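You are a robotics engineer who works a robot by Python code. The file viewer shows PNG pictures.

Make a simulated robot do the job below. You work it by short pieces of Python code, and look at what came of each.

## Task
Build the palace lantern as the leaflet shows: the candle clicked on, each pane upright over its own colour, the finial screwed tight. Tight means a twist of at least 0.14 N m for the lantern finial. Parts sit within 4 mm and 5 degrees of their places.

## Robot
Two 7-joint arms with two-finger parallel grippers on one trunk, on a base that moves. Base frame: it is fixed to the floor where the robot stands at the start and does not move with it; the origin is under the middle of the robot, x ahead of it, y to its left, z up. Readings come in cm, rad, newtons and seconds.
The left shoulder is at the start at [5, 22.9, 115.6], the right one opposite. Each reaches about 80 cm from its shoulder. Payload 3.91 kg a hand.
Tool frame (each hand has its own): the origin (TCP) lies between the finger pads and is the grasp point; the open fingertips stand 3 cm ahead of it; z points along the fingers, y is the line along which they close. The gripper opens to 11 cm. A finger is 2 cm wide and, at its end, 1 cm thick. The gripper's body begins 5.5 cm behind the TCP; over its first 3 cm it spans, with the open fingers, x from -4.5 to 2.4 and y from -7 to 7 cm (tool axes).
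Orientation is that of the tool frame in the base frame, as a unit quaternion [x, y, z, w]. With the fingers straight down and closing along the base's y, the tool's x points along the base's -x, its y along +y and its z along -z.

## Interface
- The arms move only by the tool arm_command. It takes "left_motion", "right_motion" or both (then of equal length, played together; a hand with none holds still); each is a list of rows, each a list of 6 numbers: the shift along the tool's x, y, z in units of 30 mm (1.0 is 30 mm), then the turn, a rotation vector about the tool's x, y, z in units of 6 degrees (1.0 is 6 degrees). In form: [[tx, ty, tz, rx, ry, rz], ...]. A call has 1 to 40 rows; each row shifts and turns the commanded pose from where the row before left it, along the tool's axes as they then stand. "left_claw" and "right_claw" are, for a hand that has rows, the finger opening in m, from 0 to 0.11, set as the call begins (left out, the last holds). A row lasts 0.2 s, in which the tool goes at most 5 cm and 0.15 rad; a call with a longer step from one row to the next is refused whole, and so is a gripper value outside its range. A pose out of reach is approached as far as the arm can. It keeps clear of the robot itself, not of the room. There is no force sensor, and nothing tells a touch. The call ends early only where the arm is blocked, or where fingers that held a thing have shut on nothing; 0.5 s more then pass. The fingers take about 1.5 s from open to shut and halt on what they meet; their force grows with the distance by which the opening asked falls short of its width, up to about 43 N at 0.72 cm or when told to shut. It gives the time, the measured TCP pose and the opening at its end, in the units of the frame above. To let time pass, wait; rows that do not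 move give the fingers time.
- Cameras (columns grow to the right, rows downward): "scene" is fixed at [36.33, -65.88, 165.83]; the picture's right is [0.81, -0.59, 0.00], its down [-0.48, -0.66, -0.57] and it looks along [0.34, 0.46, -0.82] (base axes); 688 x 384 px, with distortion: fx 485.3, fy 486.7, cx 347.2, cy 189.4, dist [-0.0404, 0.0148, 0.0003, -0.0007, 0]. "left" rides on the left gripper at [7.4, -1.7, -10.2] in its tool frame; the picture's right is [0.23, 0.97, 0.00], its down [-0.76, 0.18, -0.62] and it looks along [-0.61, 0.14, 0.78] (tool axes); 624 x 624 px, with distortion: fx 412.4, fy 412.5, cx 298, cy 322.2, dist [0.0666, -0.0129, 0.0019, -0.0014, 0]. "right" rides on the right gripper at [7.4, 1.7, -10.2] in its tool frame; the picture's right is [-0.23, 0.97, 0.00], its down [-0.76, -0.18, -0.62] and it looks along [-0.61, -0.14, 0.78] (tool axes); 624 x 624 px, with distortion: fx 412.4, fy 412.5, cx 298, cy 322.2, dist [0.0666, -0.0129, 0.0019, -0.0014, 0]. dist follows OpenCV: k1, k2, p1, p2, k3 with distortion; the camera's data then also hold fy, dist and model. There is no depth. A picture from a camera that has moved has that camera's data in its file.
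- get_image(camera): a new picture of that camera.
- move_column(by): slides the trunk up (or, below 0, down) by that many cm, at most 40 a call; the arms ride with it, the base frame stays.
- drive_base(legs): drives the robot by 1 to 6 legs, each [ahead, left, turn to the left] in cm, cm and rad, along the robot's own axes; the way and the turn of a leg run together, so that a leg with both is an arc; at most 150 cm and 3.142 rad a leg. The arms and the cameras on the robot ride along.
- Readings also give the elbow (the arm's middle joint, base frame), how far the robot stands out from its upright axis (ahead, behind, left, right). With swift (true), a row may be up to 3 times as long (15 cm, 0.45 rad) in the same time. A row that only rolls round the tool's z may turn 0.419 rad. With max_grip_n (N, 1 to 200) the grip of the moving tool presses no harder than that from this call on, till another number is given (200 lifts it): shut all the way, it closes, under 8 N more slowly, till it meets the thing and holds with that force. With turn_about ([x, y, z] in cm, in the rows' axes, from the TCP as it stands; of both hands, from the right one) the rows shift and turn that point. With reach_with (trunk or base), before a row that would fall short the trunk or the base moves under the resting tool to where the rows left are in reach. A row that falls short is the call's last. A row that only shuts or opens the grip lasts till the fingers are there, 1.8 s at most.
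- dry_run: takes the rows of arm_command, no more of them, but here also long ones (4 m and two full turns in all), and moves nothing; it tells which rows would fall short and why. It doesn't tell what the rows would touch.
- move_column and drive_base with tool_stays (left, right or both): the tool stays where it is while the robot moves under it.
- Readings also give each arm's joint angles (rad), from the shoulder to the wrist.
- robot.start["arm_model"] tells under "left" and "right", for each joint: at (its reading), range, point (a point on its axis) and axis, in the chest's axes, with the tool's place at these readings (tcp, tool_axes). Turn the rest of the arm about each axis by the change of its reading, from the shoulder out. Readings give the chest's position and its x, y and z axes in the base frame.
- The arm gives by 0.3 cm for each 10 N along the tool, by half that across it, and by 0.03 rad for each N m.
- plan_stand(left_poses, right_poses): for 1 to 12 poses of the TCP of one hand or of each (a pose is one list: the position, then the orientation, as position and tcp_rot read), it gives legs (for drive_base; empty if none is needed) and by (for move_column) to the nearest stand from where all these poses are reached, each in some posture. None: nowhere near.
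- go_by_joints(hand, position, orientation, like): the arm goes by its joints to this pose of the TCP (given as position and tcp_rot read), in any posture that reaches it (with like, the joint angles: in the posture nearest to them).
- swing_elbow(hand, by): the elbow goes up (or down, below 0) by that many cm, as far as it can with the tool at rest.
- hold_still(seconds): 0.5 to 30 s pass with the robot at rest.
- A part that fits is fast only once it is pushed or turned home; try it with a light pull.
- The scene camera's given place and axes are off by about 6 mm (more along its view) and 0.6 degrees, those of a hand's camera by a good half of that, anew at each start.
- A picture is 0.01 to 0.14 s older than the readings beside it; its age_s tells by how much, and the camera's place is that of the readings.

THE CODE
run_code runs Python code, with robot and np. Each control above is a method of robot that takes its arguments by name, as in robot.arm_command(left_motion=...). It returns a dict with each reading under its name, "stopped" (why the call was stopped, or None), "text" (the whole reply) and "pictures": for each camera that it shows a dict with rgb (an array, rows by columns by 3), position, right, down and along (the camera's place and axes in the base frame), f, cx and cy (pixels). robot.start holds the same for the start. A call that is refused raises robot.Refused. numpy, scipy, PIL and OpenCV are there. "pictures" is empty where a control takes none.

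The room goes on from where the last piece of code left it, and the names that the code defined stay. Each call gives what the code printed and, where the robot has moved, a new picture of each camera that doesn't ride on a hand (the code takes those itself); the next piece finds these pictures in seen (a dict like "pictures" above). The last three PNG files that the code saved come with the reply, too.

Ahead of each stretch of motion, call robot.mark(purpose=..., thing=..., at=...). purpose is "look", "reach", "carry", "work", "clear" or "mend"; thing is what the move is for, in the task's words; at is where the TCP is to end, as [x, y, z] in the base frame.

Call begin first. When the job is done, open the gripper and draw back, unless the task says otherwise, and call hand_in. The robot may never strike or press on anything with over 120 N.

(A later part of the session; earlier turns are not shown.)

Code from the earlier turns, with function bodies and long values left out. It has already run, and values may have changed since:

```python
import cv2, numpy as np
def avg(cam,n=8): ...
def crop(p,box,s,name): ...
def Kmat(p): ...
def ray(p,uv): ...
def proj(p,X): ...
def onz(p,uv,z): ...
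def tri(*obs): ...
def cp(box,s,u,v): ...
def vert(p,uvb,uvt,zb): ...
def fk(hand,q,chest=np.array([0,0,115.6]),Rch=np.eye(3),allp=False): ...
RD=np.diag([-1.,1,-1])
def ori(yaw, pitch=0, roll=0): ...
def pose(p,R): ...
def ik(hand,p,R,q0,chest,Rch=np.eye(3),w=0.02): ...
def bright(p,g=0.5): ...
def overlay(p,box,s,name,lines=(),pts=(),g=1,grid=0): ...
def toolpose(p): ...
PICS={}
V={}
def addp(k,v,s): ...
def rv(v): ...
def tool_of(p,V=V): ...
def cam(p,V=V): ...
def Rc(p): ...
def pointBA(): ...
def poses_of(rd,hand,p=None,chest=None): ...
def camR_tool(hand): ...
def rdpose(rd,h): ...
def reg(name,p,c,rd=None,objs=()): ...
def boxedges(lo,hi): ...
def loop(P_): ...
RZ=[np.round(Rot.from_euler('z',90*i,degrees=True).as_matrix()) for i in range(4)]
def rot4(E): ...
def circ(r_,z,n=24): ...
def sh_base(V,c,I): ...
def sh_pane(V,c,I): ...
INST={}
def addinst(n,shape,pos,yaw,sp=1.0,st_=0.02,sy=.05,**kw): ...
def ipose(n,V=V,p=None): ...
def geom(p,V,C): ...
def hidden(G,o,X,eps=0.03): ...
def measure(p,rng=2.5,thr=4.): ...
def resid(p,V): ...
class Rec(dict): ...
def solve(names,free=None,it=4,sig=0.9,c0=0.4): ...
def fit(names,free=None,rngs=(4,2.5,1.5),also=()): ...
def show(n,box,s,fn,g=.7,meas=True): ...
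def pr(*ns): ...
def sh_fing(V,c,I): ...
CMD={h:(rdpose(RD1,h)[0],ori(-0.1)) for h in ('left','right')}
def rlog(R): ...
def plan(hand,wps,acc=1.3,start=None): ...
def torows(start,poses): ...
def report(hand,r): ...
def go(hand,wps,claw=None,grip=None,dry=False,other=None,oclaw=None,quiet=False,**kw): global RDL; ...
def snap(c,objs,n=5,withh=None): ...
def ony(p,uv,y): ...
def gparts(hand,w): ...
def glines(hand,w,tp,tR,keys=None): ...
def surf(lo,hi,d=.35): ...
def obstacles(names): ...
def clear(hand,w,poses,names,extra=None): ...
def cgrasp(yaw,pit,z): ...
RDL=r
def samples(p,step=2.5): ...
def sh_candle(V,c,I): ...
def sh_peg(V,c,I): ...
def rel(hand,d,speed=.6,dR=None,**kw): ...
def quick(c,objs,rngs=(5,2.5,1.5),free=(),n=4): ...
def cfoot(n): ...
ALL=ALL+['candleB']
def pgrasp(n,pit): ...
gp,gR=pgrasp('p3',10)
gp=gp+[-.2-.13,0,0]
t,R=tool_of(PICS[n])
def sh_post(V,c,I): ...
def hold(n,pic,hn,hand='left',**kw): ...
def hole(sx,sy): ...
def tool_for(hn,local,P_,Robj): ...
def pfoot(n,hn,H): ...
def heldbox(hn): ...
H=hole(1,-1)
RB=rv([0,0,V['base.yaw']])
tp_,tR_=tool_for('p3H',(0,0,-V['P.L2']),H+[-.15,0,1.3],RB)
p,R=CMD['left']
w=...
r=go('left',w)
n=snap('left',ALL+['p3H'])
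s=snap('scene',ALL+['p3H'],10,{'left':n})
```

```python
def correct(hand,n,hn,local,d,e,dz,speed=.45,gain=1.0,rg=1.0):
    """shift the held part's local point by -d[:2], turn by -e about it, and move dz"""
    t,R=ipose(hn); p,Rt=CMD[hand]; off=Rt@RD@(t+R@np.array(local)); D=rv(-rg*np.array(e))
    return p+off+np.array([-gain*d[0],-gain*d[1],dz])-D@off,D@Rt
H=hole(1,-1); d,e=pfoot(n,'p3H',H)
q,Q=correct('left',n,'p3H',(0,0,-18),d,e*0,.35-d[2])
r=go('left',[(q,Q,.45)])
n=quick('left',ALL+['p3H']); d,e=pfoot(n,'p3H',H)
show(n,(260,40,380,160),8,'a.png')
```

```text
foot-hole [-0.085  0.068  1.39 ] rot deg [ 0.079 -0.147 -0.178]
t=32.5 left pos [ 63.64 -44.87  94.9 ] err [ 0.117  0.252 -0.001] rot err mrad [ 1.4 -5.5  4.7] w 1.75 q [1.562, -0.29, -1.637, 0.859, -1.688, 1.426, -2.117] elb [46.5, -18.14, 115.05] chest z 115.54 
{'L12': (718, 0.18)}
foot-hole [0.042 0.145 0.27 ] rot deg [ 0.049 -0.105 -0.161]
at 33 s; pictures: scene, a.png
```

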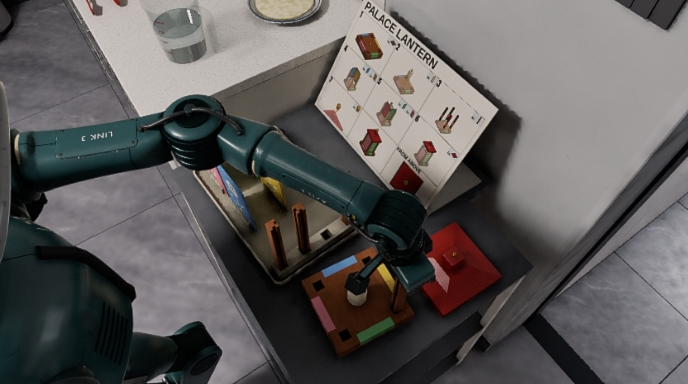

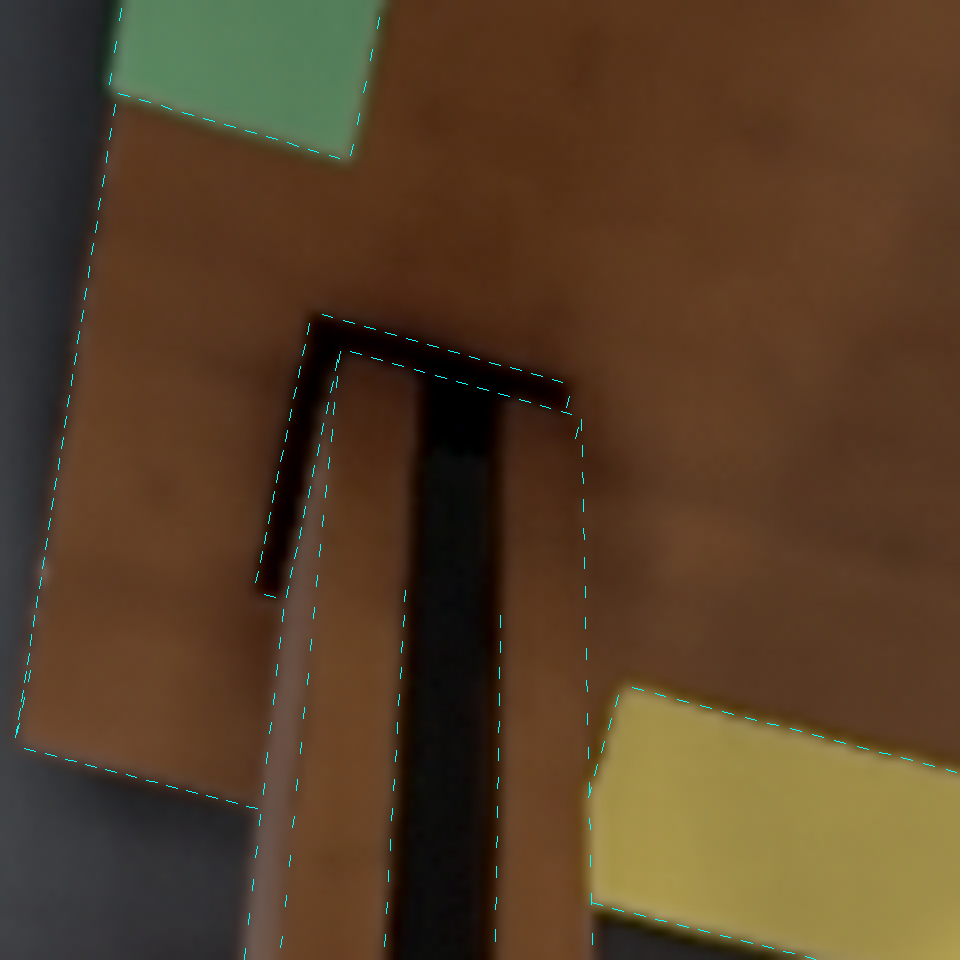

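```python
q,Q=correct('left',n,'p3H',(0,0,-18),d,e*0,-.1)
r=go('left',[(q,Q,.3)])
n=quick('left',ALL+['p3H']); d,e=pfoot(n,'p3H',H)
```

```text
t=33.2 left pos [ 63.47 -45.14  94.86] err [-0.012  0.128  0.059] rot err mrad [ 1.4 -5.5  4.7] w 1.75 q [1.562, -0.298, -1.637, 0.848, -1.688, 1.426, -2.119] elb [45.99, -18.3, 115.06] chest z 115.54 
{'L13': (711, 0.17)}
foot-hole [-0.001 -0.092  0.256] rot deg [ 0.066 -0.135 -0.183]
at 33 s; pictures: scene
```

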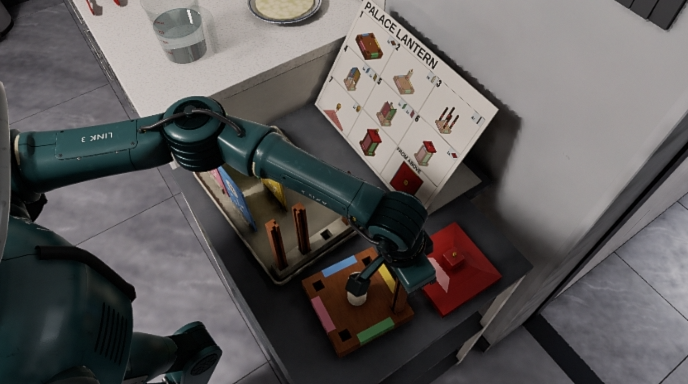

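```python
r=rel('left',(0,.04,-.62),.3)
n=quick('left',ALL+['p3H']); d,e=pfoot(n,'p3H',H)
if d[2]<-.15:
    robot.mark(purpose='work',thing='post',at=(CMD['left'][0]+[0,0,-2]).tolist())
    r=rel('left',(0,0,-2.3-d[2]),.7)
    n=quick('left',ALL+['p3H']); d,e=pfoot(n,'p3H',H)
show(n,(150,0,450,400),2.5,'a.png')
```

```text
t=34.3 left pos [ 63.68 -45.15  94.24] err [0.198 0.078 0.059] rot err mrad [0.2 0.5 0.5] w 1.75 q [1.55, -0.302, -1.642, 0.836, -1.688, 1.417, -2.128] elb [46.16, -18.22, 114.55] chest z 115.54 
{'L14': (708, 0.19)}
foot-hole [-0.034 -0.068 -0.373] rot deg [ 0.035  0.237 -0.204]
t=35.2 left pos [ 63.55 -45.09  92.99] err [0.068 0.138 0.736] rot err mrad [ 0.1 -1.5  0.5] w 1.75 q [1.527, -0.305, -1.656, 0.829, -1.7, 1.396, -2.128] elb [46.16, -18.22, 114.17] chest z 115.4 
{'L15': (716, 0.2)}
foot-hole [-0.061 -0.062 -1.601] rot deg [ 0.028  0.055 -0.213]
at 35 s; pictures: scene, a.png
```

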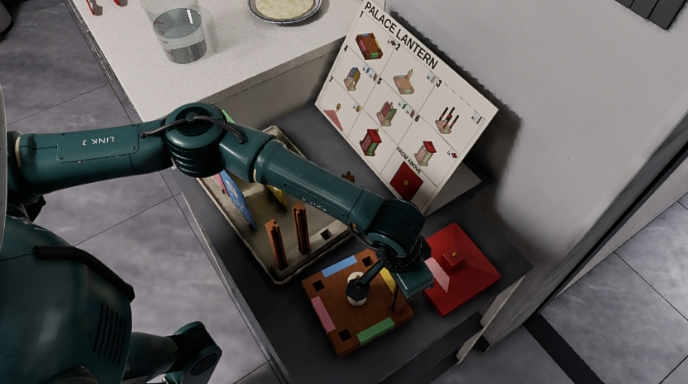

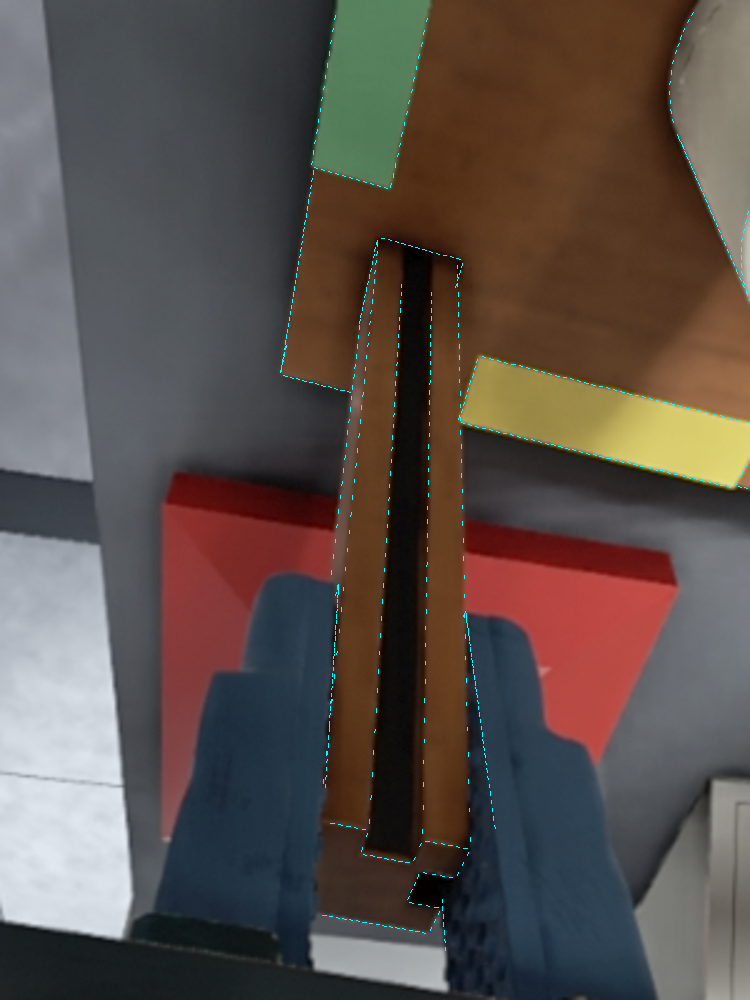

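```python
def sq(c,R,h,z): return [c+R@np.array([a*h,b*h,z]) for a,b in ((1,1),(1,-1),(-1,-1),(-1,1),(1,1))]
Hh=hole(1,1)
overlay(cam(PICS['L9']),(90,90,150,155),14,'a.png',[(sq(Hh,RB,.945,-z),c) for z,c in ((1.6,'cyan'),(2.0,'yellow'),(2.4,'red'))],g=.6)
crop(bright(PICS['L9'],.55),(90,90,150,155),14,'b.png')
Hh=hole(1,-1)
overlay(cam(PICS['L4']),(140,215,200,275),14,'c.png',[(sq(Hh,RB,.945,-z),c) for z,c in ((1.6,'cyan'),)],g=.4)
```

```text
at 35 s; pictures: a.png, b.png, c.png
```

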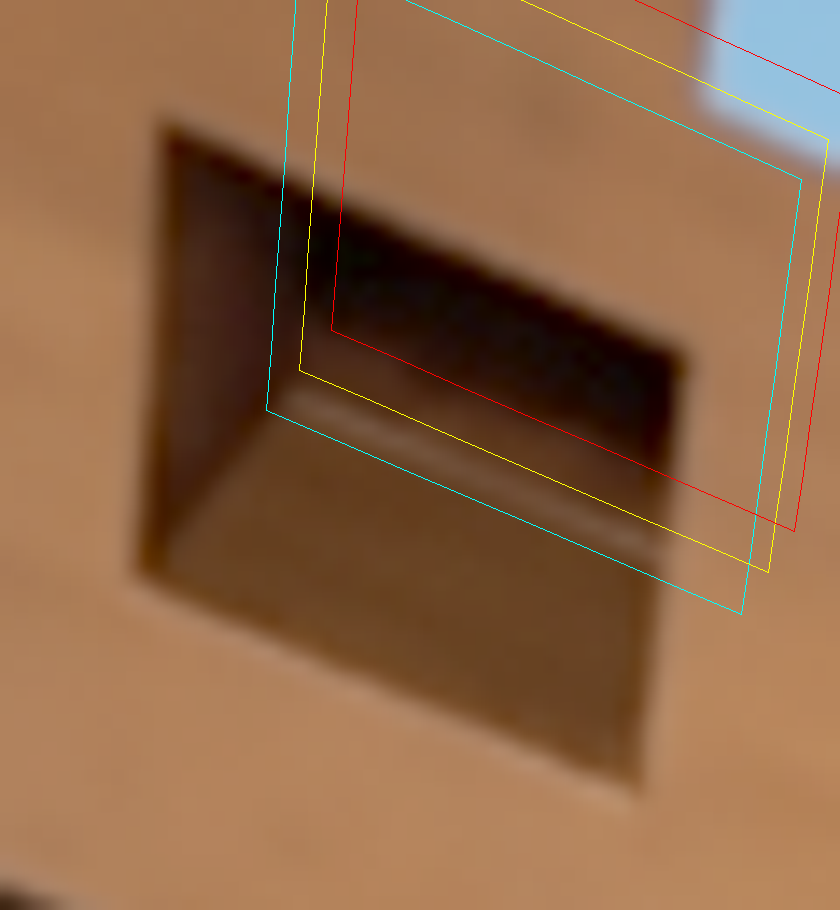

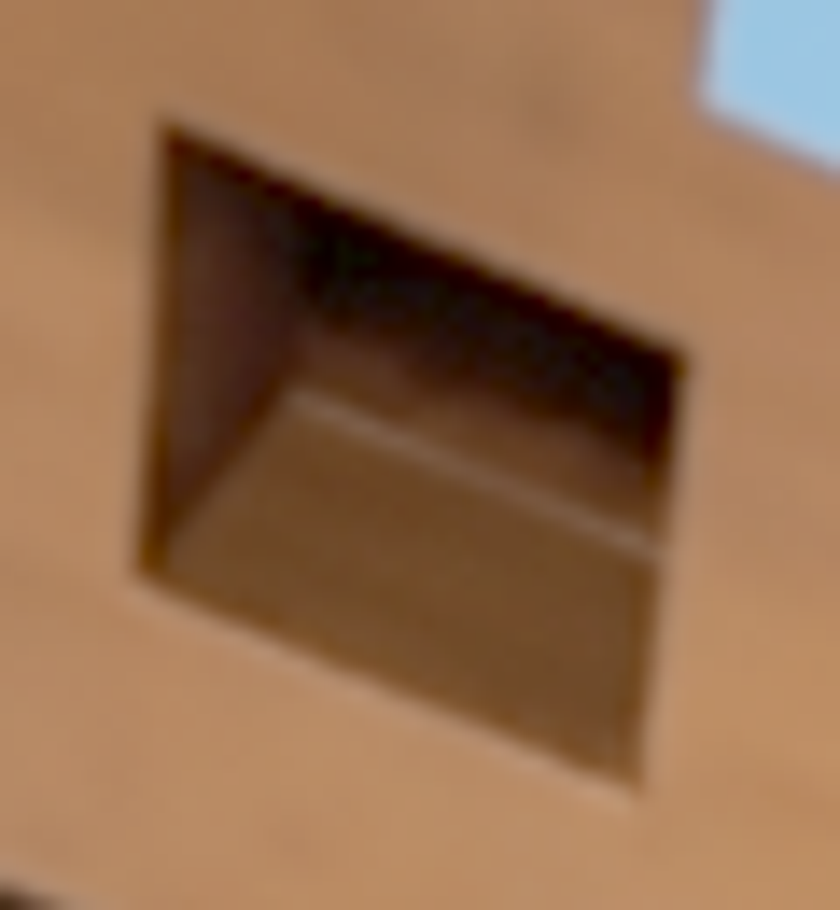

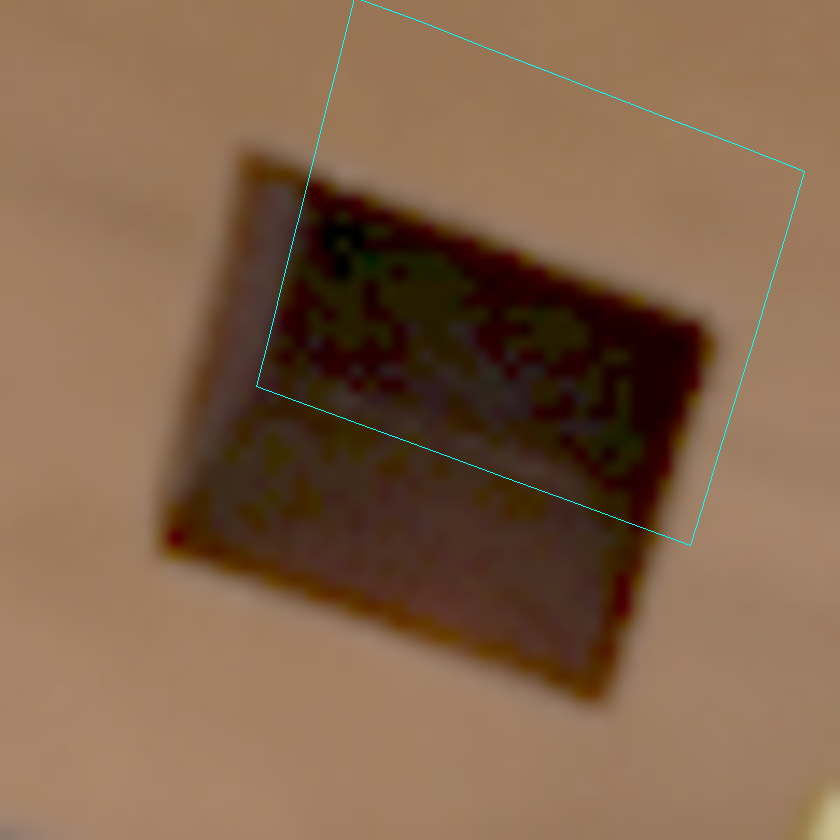

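```python
r=rel('left',(0,0,.95),.4)
n=quick('left',ALL+['p3H']); d,e=pfoot(n,'p3H',H)
```

```text
t=36.1 left pos [ 63.6  -45.08  93.3 ] err [0.118 0.148 0.096] rot err mrad [2.2 0.4 0.7] w 1.75 q [1.536, -0.304, -1.653, 0.838, -1.695, 1.403, -2.122] elb [45.78, -18.33, 114.07] chest z 115.49 
{'L16': (709, 0.19)}
foot-hole [-0.096 -0.06  -1.324] rot deg [ 0.114  0.165 -0.215]
at 36 s; pictures: scene
```

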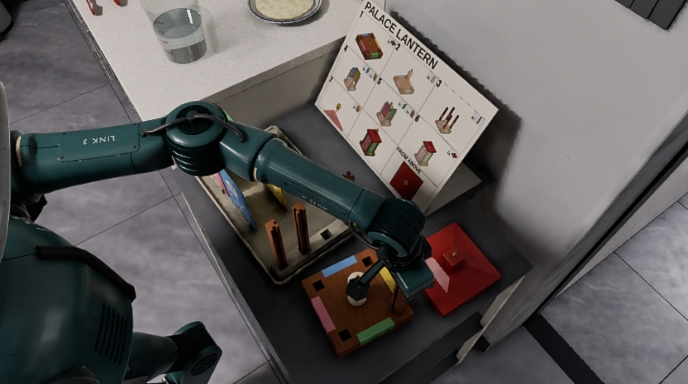

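```python
addp('P.L2',18.17,.03)
KEY=['S0','L0','L1','R0','R1','L2','L3','L4','S5','L9','L10','S11','L12']
fit(['L10','S11','L12'],also=KEY,rngs=(1.5,)); pr('p3H','P'); H=hole(1,-1)
for k in ('L14','L15','L16'):
    fit([k],free=lambda x:x.startswith(k+'.'),rngs=(1.5,)); d,e=pfoot(k,'p3H',H)
robot.mark(purpose='work',thing='post',at=(CMD['left'][0]+[0,0,-.3]).tolist())
r=rel('left',(0,0.03,.25-d[2]),.7)
n=quick('left',ALL+['p3H']); d,e=pfoot(n,'p3H',H)
```

```text
{'L10': (711, 0.16), 'S11': (301, 0.12), 'L12': (702, 0.15)}
p3H [ 0.517 -0.004  1.424 -0.083 10.348 -0.385] +- [0.027 0.009 0.039 0.052 0.163 0.207]
{'P.w': 0.876, 'P.g': 0.313, 'P.d': 0.436, 'P.L': 15.5, 'P.f': 0.8, 'P.L2': 18.166}
{'L14': (710, 0.17)}
foot-hole [-0.115 -0.069 -0.546] rot deg [ 0.036  0.533 -0.248]
{'L15': (708, 0.18)}
foot-hole [-0.14  -0.061 -1.779] rot deg [ 0.024  0.353 -0.262]
{'L16': (704, 0.16)}
foot-hole [-0.176 -0.06  -1.498] rot deg [ 0.108  0.463 -0.265]
t=37.1 left pos [ 63.62 -45.09  95.05] err [0.138 0.108 0.098] rot err mrad [0.4 2.5 0.5] w 1.75 q [1.566, -0.298, -1.635, 0.843, -1.679, 1.429, -2.128] elb [46.15, -18.21, 115.15] chest z 115.5 
{'L17': (683, 0.16)}
foot-hole [-0.113 -0.022  0.256] rot deg [ 0.038  0.537 -0.266]
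at 37 s; pictures: scene
```

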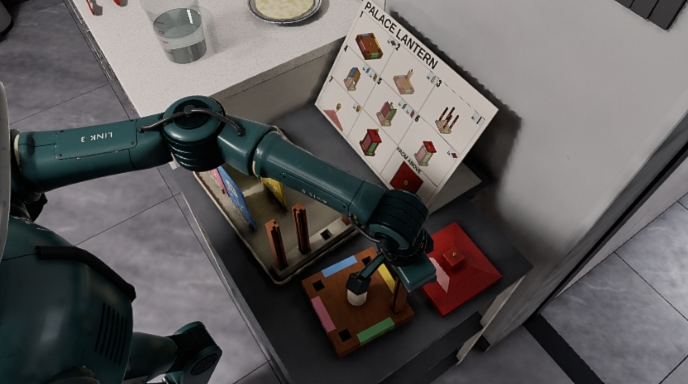

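```python
show('L17',(270,60,350,130),12,'a.png',g=.55); show('L10',(275,60,355,130),12,'b.png',g=.55); show('L15',(270,75,350,145),12,'c.png',g=.55)
pr('base','left','L10','L12','L17')
```

```text
base [ 59.199 -38.886  78.101   0.004   0.004  -8.205] +- [0.021 0.017 0.049 0.027 0.027 0.043]
left [-0.163 -0.098 -0.376 -0.194 -0.177 -0.29 ] +- [0.009 0.027 0.033 0.042 0.034 0.032]
L10 [ 0.001  0.069 -0.059  0.     0.019 -0.049] +- [0.021 0.021 0.023 0.043 0.045 0.038]
L12 [-0.025 -0.059 -0.034  0.023 -0.023 -0.013] +- [0.02  0.02  0.022 0.043 0.045 0.038]
L17 [ 0.021 -0.006 -0.001  0.019 -0.083  0.031] +- [0.01  0.01  0.015 0.033 0.036 0.033]
at 37 s; pictures: a.png, b.png, c.png
```

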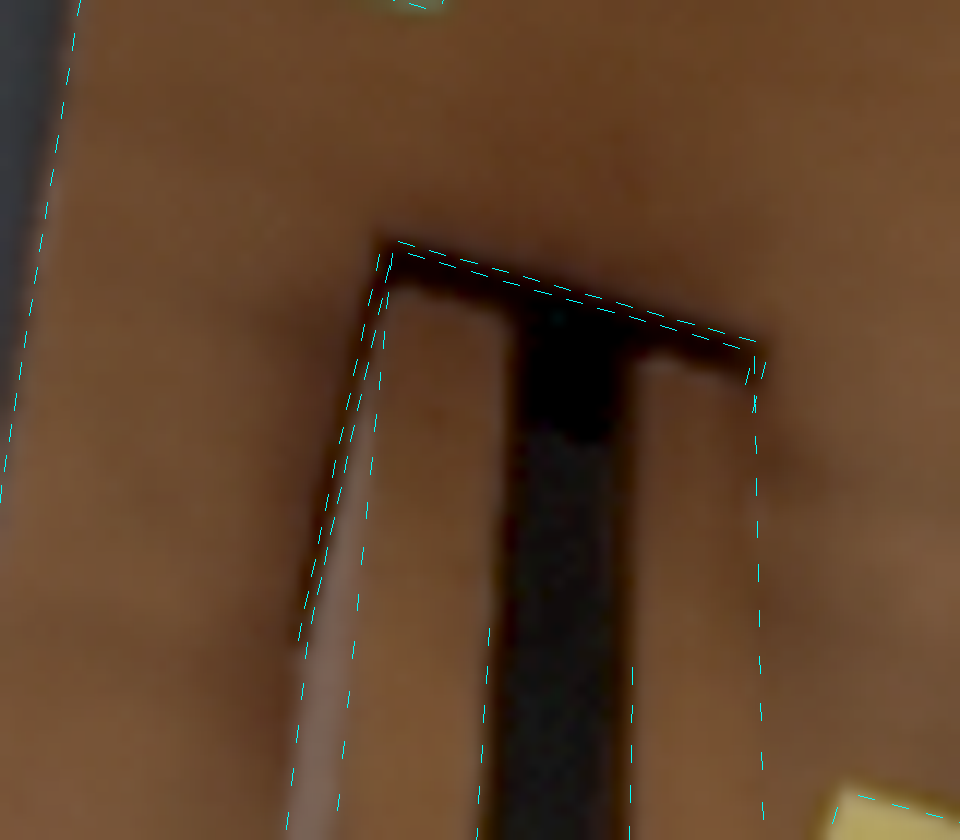

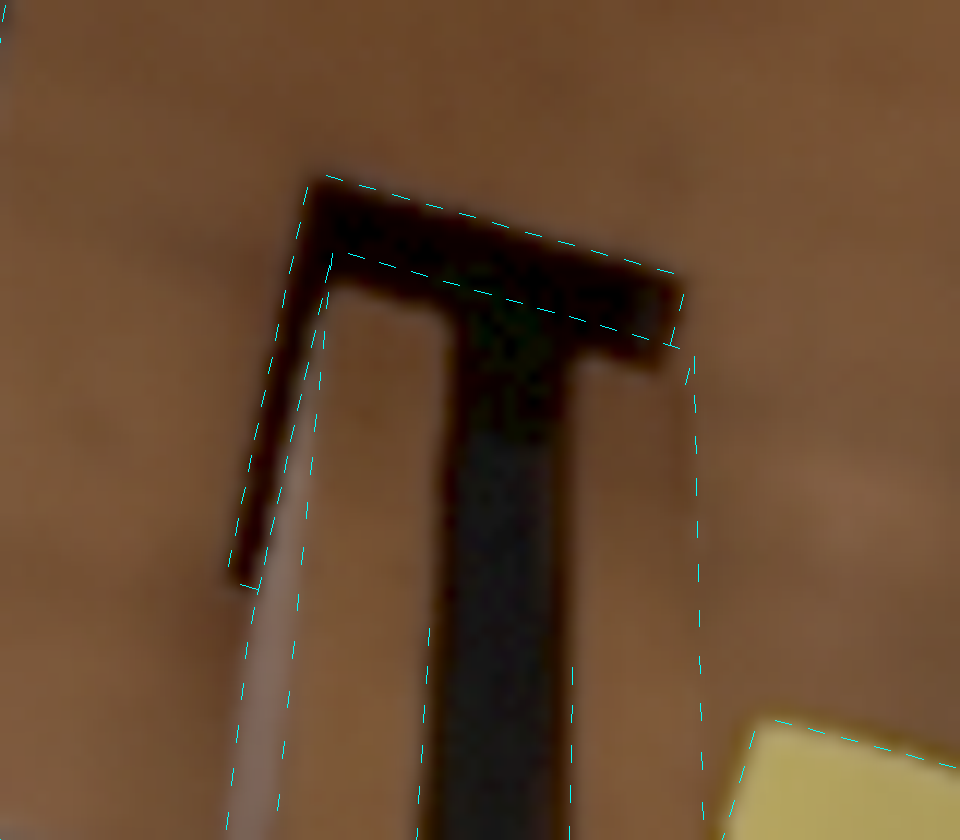

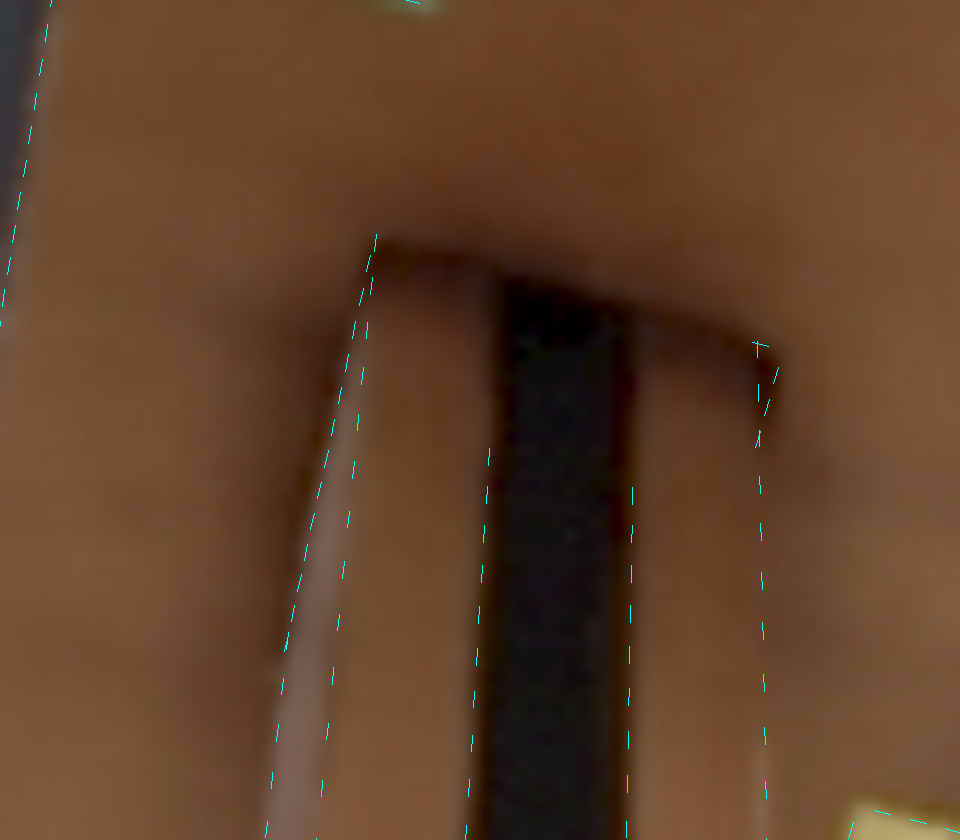

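```python
V['p3H.b']=np.radians(9.9)
fit(['L10','S11','L12'],also=KEY,rngs=(3,1.5)); pr('p3H','P'); H=hole(1,-1)
for k in ('L14','L15','L16','L17'):
    fit([k],free=lambda x:x.startswith(k+'.'),rngs=(1.5,)); d,e=pfoot(k,'p3H',H)
assert np.abs(d[:2]).max()<.1
r=rel('left',(-d[0]*.7,-d[1]*.7,-.6),.3)
n=quick('left',ALL+['p3H']); d,e=pfoot(n,'p3H',H)
if d[2]<-.15:
    r=rel('left',(0,0,-1.8-d[2]-1.1),.7)
    n=quick('left',ALL+['p3H']); d,e=pfoot(n,'p3H',H)
    ez=r['left_position'][2]-CMD['left'][0][2]
    r=rel('left',(0,0,ez+.12),.45)
    n=quick('left',ALL+['p3H']); d,e=pfoot(n,'p3H',H)
```

```text
{'L10': (710, 0.17), 'S11': (301, 0.11), 'L12': (719, 0.16)}
p3H [ 0.521 -0.002  1.42  -0.018  9.961 -0.508] +- [0.028 0.009 0.04  0.049 0.103 0.206]
{'P.w': 0.876, 'P.g': 0.313, 'P.d': 0.436, 'P.L': 15.5, 'P.f': 0.8, 'P.L2': 18.158}
{'L14': (712, 0.17)}
foot-hole [ 0.019 -0.064 -0.546] rot deg [ 0.042  0.141 -0.36 ]
{'L15': (722, 0.19)}
foot-hole [-0.007 -0.057 -1.775] rot deg [ 0.028 -0.037 -0.374]
{'L16': (714, 0.17)}
foot-hole [-0.043 -0.055 -1.497] rot deg [ 0.117  0.074 -0.375]
{'L17': (702, 0.17)}
foot-hole [ 0.022 -0.018  0.257] rot deg [ 0.044  0.147 -0.373]
t=38.0 left pos [ 63.71 -45.2   94.51] err [ 0.244 -0.015  0.158] rot err mrad [2.2 0.4 0.7] w 1.75 q [1.555, -0.304, -1.642, 0.84, -1.684, 1.421, -2.126] elb [45.88, -18.27, 115.14] chest z 115.5 
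{'L18': (709, 0.18)}
foot-hole [-0.002 -0.072 -0.344] rot deg [ 0.11   0.087 -0.36 ]
t=39.1 left pos [ 63.46 -45.1   92.95] err [-0.006  0.085  1.154] rot err mrad [ 5.8 -5.9  1.1] w 1.75 q [1.527, -0.311, -1.662, 0.824, -1.702, 1.396, -2.126] elb [46.09, -18.6, 113.96] chest z 115.51 
{'L19': (725, 0.19)}
foot-hole [ 0.025 -0.039 -1.782] rot deg [ 0.244 -0.319 -0.337]
t=40.0 left pos [ 63.51 -45.12  92.96] err [ 0.044  0.065 -0.11 ] rot err mrad [4.  0.3 2.8] w 1.75 q [1.532, -0.305, -1.66, 0.834, -1.696, 1.4, -2.122] elb [46.2, -18.72, 114.13] chest z 115.42 
{'L20': (721, 0.18)}
foot-hole [-0.007 -0.077 -1.776] rot deg [ 0.191 -0.007 -0.356]
at 40 s; pictures: scene
```

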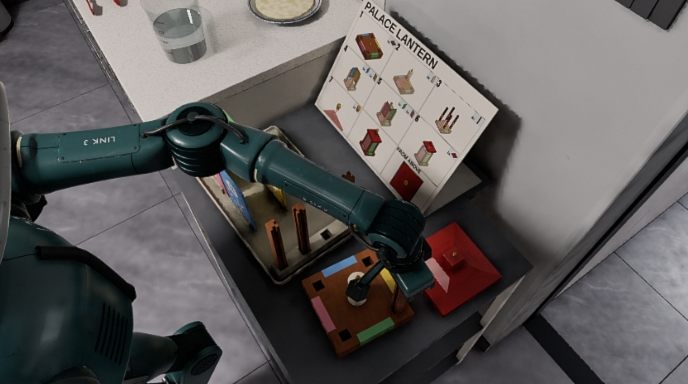

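```python
r=rel('left',(0,0,.13),.3)
n=quick('left',ALL+['p3H']); d,e=pfoot(n,'p3H',H)
```

```text
t=40.4 left pos [ 63.65 -45.29  92.95] err [ 0.184 -0.105 -0.25 ] rot err mrad [4.2 0.2 0.9] w 1.75 q [1.532, -0.305, -1.66, 0.834, -1.695, 1.4, -2.122] elb [46.06, -18.18, 114.37] chest z 115.44 
{'L21': (721, 0.2)}
foot-hole [-0.034 -0.072 -1.72 ] rot deg [ 0.21   0.059 -0.406]
at 40 s; pictures: scene
```

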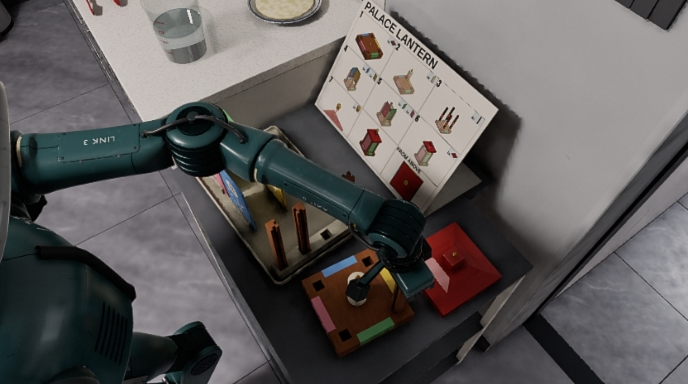

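```python
r=rel('left',(0,0,.2),.3)
n=quick('left',ALL+['p3H']); d,e=pfoot(n,'p3H',H)
for k in ('L15','L16','L19','L20','L21',n):
    rd=PICS[k]['rd']; print(k,fk('left',rd['left_joint angles'])[0],tool_of(PICS[k])[0])
```

```text
t=41.0 left pos [ 63.68 -45.18  93.31] err [ 0.214  0.005 -0.09 ] rot err mrad [2.  0.4 2.7] w 1.75 q [1.538, -0.304, -1.656, 0.836, -1.693, 1.403, -2.122] elb [46.0, -18.25, 114.61] chest z 115.45 
{'L22': (718, 0.18)}
foot-hole [-0.033 -0.074 -1.468] rot deg [ 0.132  0.086 -0.348]
L15 [ 51.603 -15.04   93.039] [ 63.571 -45.141  92.998]
L16 [ 51.434 -15.127  93.488] [ 63.567 -45.166  93.276]
L19 [ 51.583 -15.102  92.928] [ 63.521 -45.186  92.989]
L20 [ 51.497 -15.011  93.16 ] [ 63.58  -45.209  92.997]
L21 [ 51.48  -15.019  93.157] [ 63.573 -45.209  93.053]
L22 [ 51.517 -15.048  93.511] [ 63.581 -45.189  93.305]
at 41 s; pictures: scene
```

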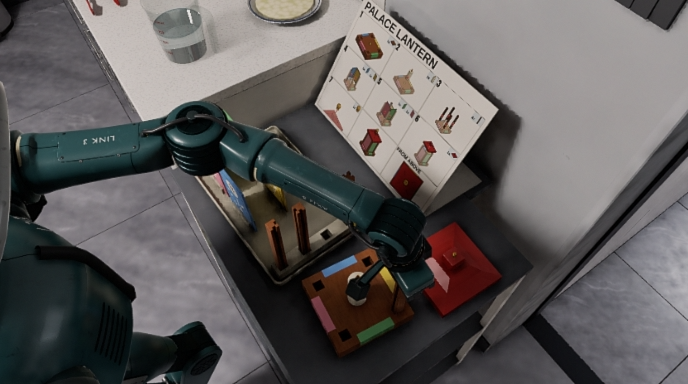

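```python
r=rel('left',(0.02,0.06,-1.0),.5)
n=quick('left',ALL+['p3H']); d,e=pfoot(n,'p3H',H); assert d[2]<-1.72
def placed(name,k,sx,sy):
    addinst(name,sh_post,hole(sx,sy)+[0,0,16.38],np.degrees(V['base.yaw']),sp=.1,st_=.008,sy=.015,k=k); ALL.append(name)
placed('qFR',1,1,-1)
robot.mark(purpose='clear',thing='post',at=(CMD['left'][0]+[0,0,8]).tolist())
r=go('left',[],claw=4.0)
def reach_post(pn,pit):
    gp,gR=pgrasp(pn,pit); gp=gp+[-.12-.013*pit,0,0]
    p,R=CMD['left']; top=np.r_[p[:2],100.5]
    w=[(p+[0,0,2],None,2,1),(top,None,4,2),(np.r_[gp[:2],100],gR,4.5,2.5),(gp+[0,0,1.2],None,3,.5),(gp,None,.9)]
    c=clear('left',4,plan('left',w),ALL); print(c); assert c[0][0]>.6
    robot.mark(purpose='reach',thing='post',at=gp.tolist())
    go('left',w)
    n=quick('left',ALL,free=[pn]+[a for a in ALL if a[0]=='q']); pr(n,pn); t,R=tool_of(PICS[n]); print('post in tool',(R@RD).T@(ipose(pn)[0]-t))
    return n
n=reach_post('p4',0); pr('qFR')
show(n,(0,0,624,460),2,'a.png')
```

```text
t=41.7 left pos [ 63.67 -45.16  92.93] err [ 0.184 -0.035  0.53 ] rot err mrad [-2.1 -3.3  0.4] w 1.75 q [1.529, -0.305, -1.66, 0.833, -1.696, 1.395, -2.124] elb [46.02, -18.64, 114.37] chest z 115.37 
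{'L23': (722, 0.19)}
foot-hole [-0.032 -0.073 -1.786] rot deg [ 0.042 -0.004 -0.384]
t=42.6 left pos [ 63.63 -45.17  92.37] err [ 0.144 -0.045 -0.03 ] rot err mrad [-3.9 -1.2  0.2] w 4.01 q [1.52, -0.3, -1.667, 0.84, -1.7, 1.386, -2.121] elb [46.27, -18.49, 113.8] chest z 115.48 
[(1.06, 'qFR', 'f11', 0), (1.12, 'p4', 'f-11', 12), (4.72, 'candleB', 'f10', 0), (8.11, 'p2', 'cam', 12)]
t=45.5 left pos [ 67.89 -23.71  91.98] err [ 0.111  0.203 -0.161] rot err mrad [-0.   2.   2.1] w 4.01 q [1.51, 0.244, -1.616, 1.138, -1.599, 1.492, -2.206] elb [47.67, -1.77, 113.48] chest z 115.48 
{'L24': (546, 0.22)}
L24 [-0.064 -0.005  0.051 -0.028  0.021  0.126] +- [0.013 0.016 0.03  0.052 0.052 0.022]
p4 [ 68.039 -23.892  93.571  -0.133   0.578   1.547] +- [0.032 0.019 0.046 0.093 0.269 0.272]
post in tool [ 0.203 -0.184  1.535]
qFR [ 63.854 -45.116  94.484   0.      0.     -8.212] +- [0.1   0.1   0.1   0.458 0.458 0.859]
at 46 s; pictures: scene, a.png
```

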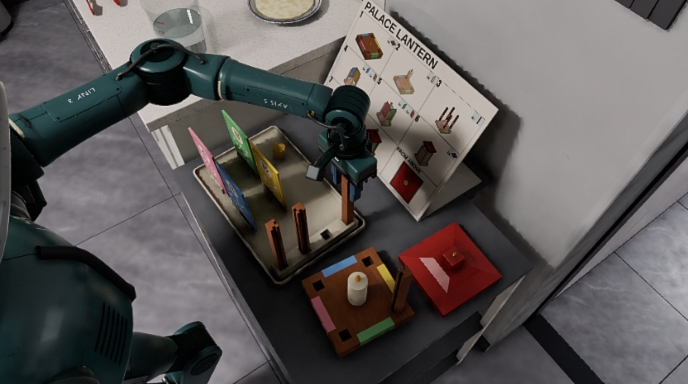

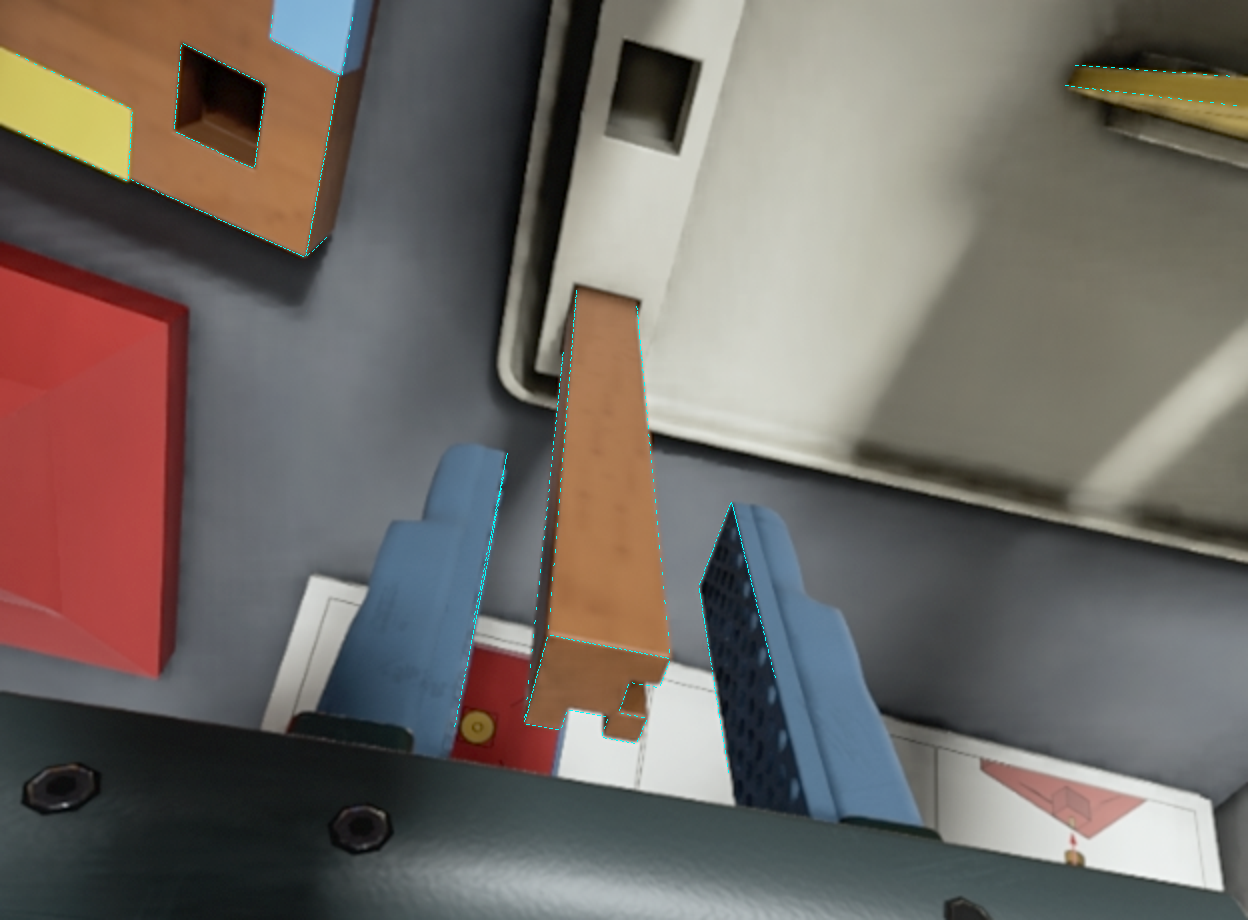

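```python
s=snap('scene',ALL,10,{'left':n}); fit([s],free=lambda k:k.startswith('qFR.'),rngs=(3,1.5)); pr('qFR')
def grip(hand,force=40,shift=None):
    global RDL
    p,R=CMD[hand]; ps=[(p,R)] if shift is None else [(p+shift,R),(p+shift,R)]
    r=robot.arm_command(**{hand+'_motion':torows((p,R),ps),hand+'_claw':0.0,'max_grip_n':force}); CMD[hand]=ps[-1]; RDL=r; report(hand,r); return r
V['p4.b']=0;V['p4.x']-=.05
hold('p4',n,'p4H',foot=True,grooves=True); ALL.remove('p4')
r=grip('left',40,np.array([0,-.15,0])); assert 1.3<r['left_gripper_width']<1.9
H=hole(-1,-1)
tp_,tR_=tool_for('p4H',(0,0,-V['P.L2']),H+[-.1,0,.7],RB)
p,R=CMD['left']
w=[(p+[0.05,0,3],None,1.5,1),(p+[0.05,0,7.5],None,3,2.5),((62,-31,p[2]+8),None,4,3),((53.5,-34,p[2]+8),tR_,4,3),(tp_+[0,0,4],None,3.5,1.5),(tp_+[0,0,1],None,1.5,.3),(tp_,None,.5)]
c=clear('left',1.8,plan('left',w),[a for a in ALL if a!='base'],heldbox('p4H')); print(c); assert c[0][0]>1.2
robot.mark(purpose='carry',thing='post',at=(tp_-[0,0,2.5]).tolist())
r=go('left',w)
def look_post(hn,H,first=True):
    n=snap('left',ALL+[hn]); names=[n]
    if first: names.append(snap('scene',ALL+[hn],8,{'left':n}))
    fit(names,free=lambda k:k.startswith(n+'.') or (first and k.startswith(hn+'.')) or k[0]=='q',rngs=(6,3,1.5))
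    if first: pr(hn,n)
    d,e=pfoot(n,hn,H); u,v=proj(cam(PICS[n]),H)[0].astype(int); show(n,(u-60,max(0,v-50),u+60,v+60),7,'a.png',g=.55)
    return n,d,e
n,d,e=look_post('p4H',H); show(n,(0,0,624,460),2,'b.png')
```

```text
{'S25': (420, 0.11)}
qFR [ 63.845 -45.153  94.471  -0.05   -0.029  -8.212] +- [0.069 0.064 0.096 0.38  0.418 0.856]
t=46.1 left pos [ 67.92 -23.99  92.02] err [ 0.141  0.073 -0.121] rot err mrad [0.  0.  4.1] w 1.79 q [1.51, 0.239, -1.614, 1.138, -1.599, 1.492, -2.203] elb [47.5, -1.73, 113.43] chest z 115.48 
[(2.82, 'candleB', 'held', 8), (5.66, 'p2', 'f10', 6), (7.46, 'p1', 'f10', 8), (9.32, 'qFR', 'box', 16)]
t=49.9 left pos [ 52.73 -43.53  95.37] err [ 0.019 -0.008 -0.057] rot err mrad [-2.2 -0.1  3.1] w 1.75 q [1.566, -0.154, -1.6, 1.304, -1.567, 1.541, -1.822] elb [47.4, -13.68, 115.24] chest z 115.48 
{'L26': (671, 0.16), 'S27': (184, 0.15)}
p4H [ 0.182 -0.022  1.535  0.02  -0.072 -0.113] +- [0.028 0.012 0.033 0.063 0.084 0.265]
L26 [ 0.037 -0.002  0.005 -0.001 -0.011  0.011] +- [0.016 0.016 0.019 0.048 0.049 0.031]
foot-hole [-0.04  -0.035  0.65 ] rot deg [0.    0.055 0.061]
at 50 s; pictures: scene, a.png, b.png
```

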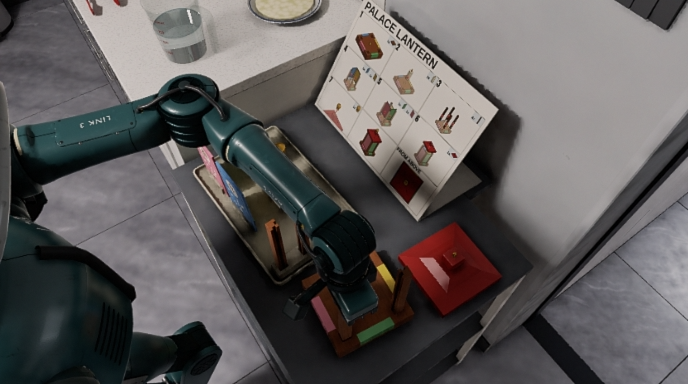

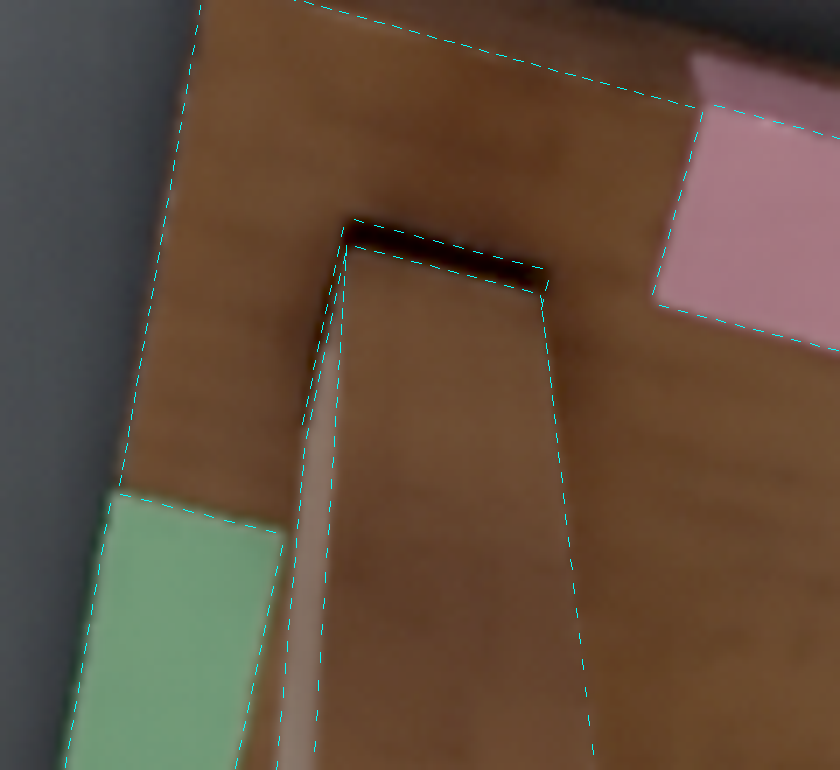

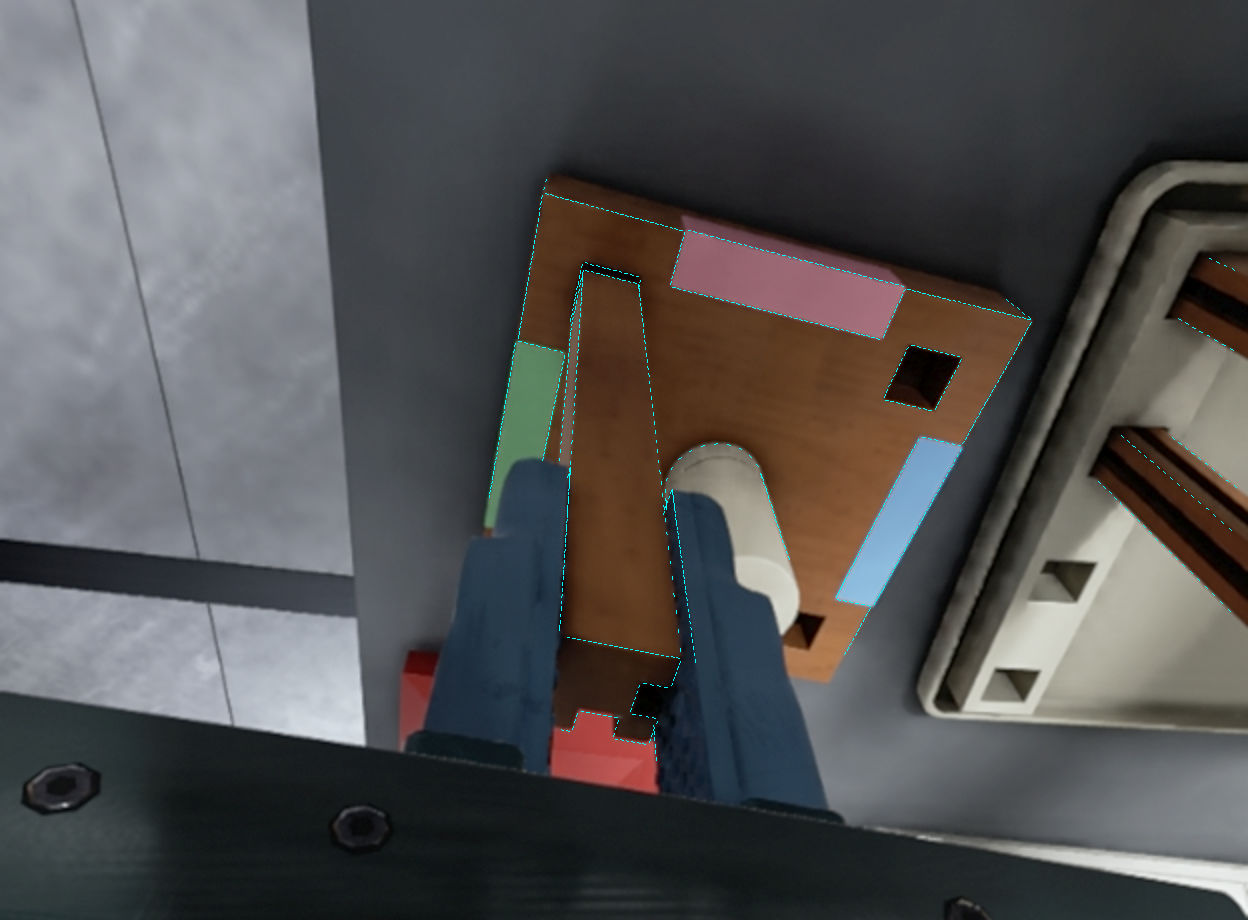

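```python
def enter_post(hn,H,d):
    p,R=CMD['left']
    go('left',[(p+[-d[0],-d[1],-d[2]*.5],None,.3,.1),(p+[-d[0],-d[1],-d[2]-.35],None,.3)])
    return look_post(hn,H,False)
n,d,e=enter_post('p4H',H,d)
if d[2]<-.15:
    robot.mark(purpose='work',thing='post',at=(CMD['left'][0]+[0,0,-1.8-d[2]]).tolist())
    r=rel('left',(-d[0]*.5,-d[1]*.5,-1.8-d[2]-.8),.7)
    n,d,e=look_post('p4H',H,False)
```

```text
t=51.2 left pos [ 52.83 -43.45  94.29] err [ 0.079  0.038 -0.137] rot err mrad [ 1.8 -0.4  3.1] w 1.75 q [1.548, -0.157, -1.614, 1.293, -1.576, 1.527, -1.829] elb [47.28, -13.98, 114.54] chest z 115.48 
{'L28': (660, 0.17)}
foot-hole [-0.016 -0.013 -0.408] rot deg [0.077 0.191 0.079]
t=52.2 left pos [ 52.74 -43.43  93.02] err [-0.019  0.051  0.785] rot err mrad [-2.3 -2.1  3.1] w 1.75 q [1.525, -0.157, -1.634, 1.292, -1.595, 1.504, -1.829] elb [47.12, -14.16, 113.93] chest z 115.47 
{'L29': (641, 0.17)}
foot-hole [-0.023 -0.003 -1.717] rot deg [-0.078 -0.029  0.06 ]
at 52 s; pictures: scene, a.png
```

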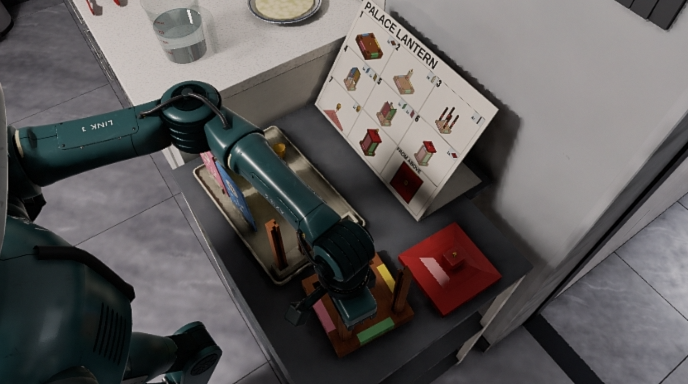

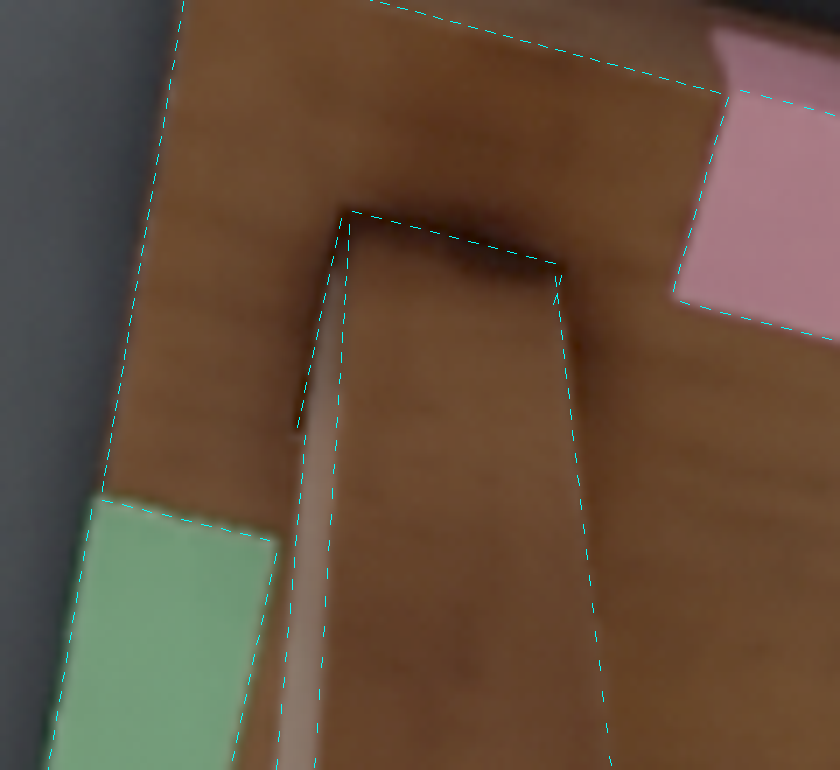

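```python
r=rel('left',(0,0,1.15),.45)
n,d,e=look_post('p4H',H,False)
```

```text
t=53.2 left pos [ 52.99 -43.41  93.29] err [ 0.231  0.071 -0.095] rot err mrad [-6.2  0.2  0.9] w 1.75 q [1.531, -0.15, -1.628, 1.3, -1.588, 1.506, -1.829] elb [47.49, -14.19, 114.31] chest z 115.4 
{'L30': (649, 0.17)}
foot-hole [-0.018 -0.007 -1.44 ] rot deg [-0.328  0.256  0.033]
at 53 s; pictures: scene, a.png
```

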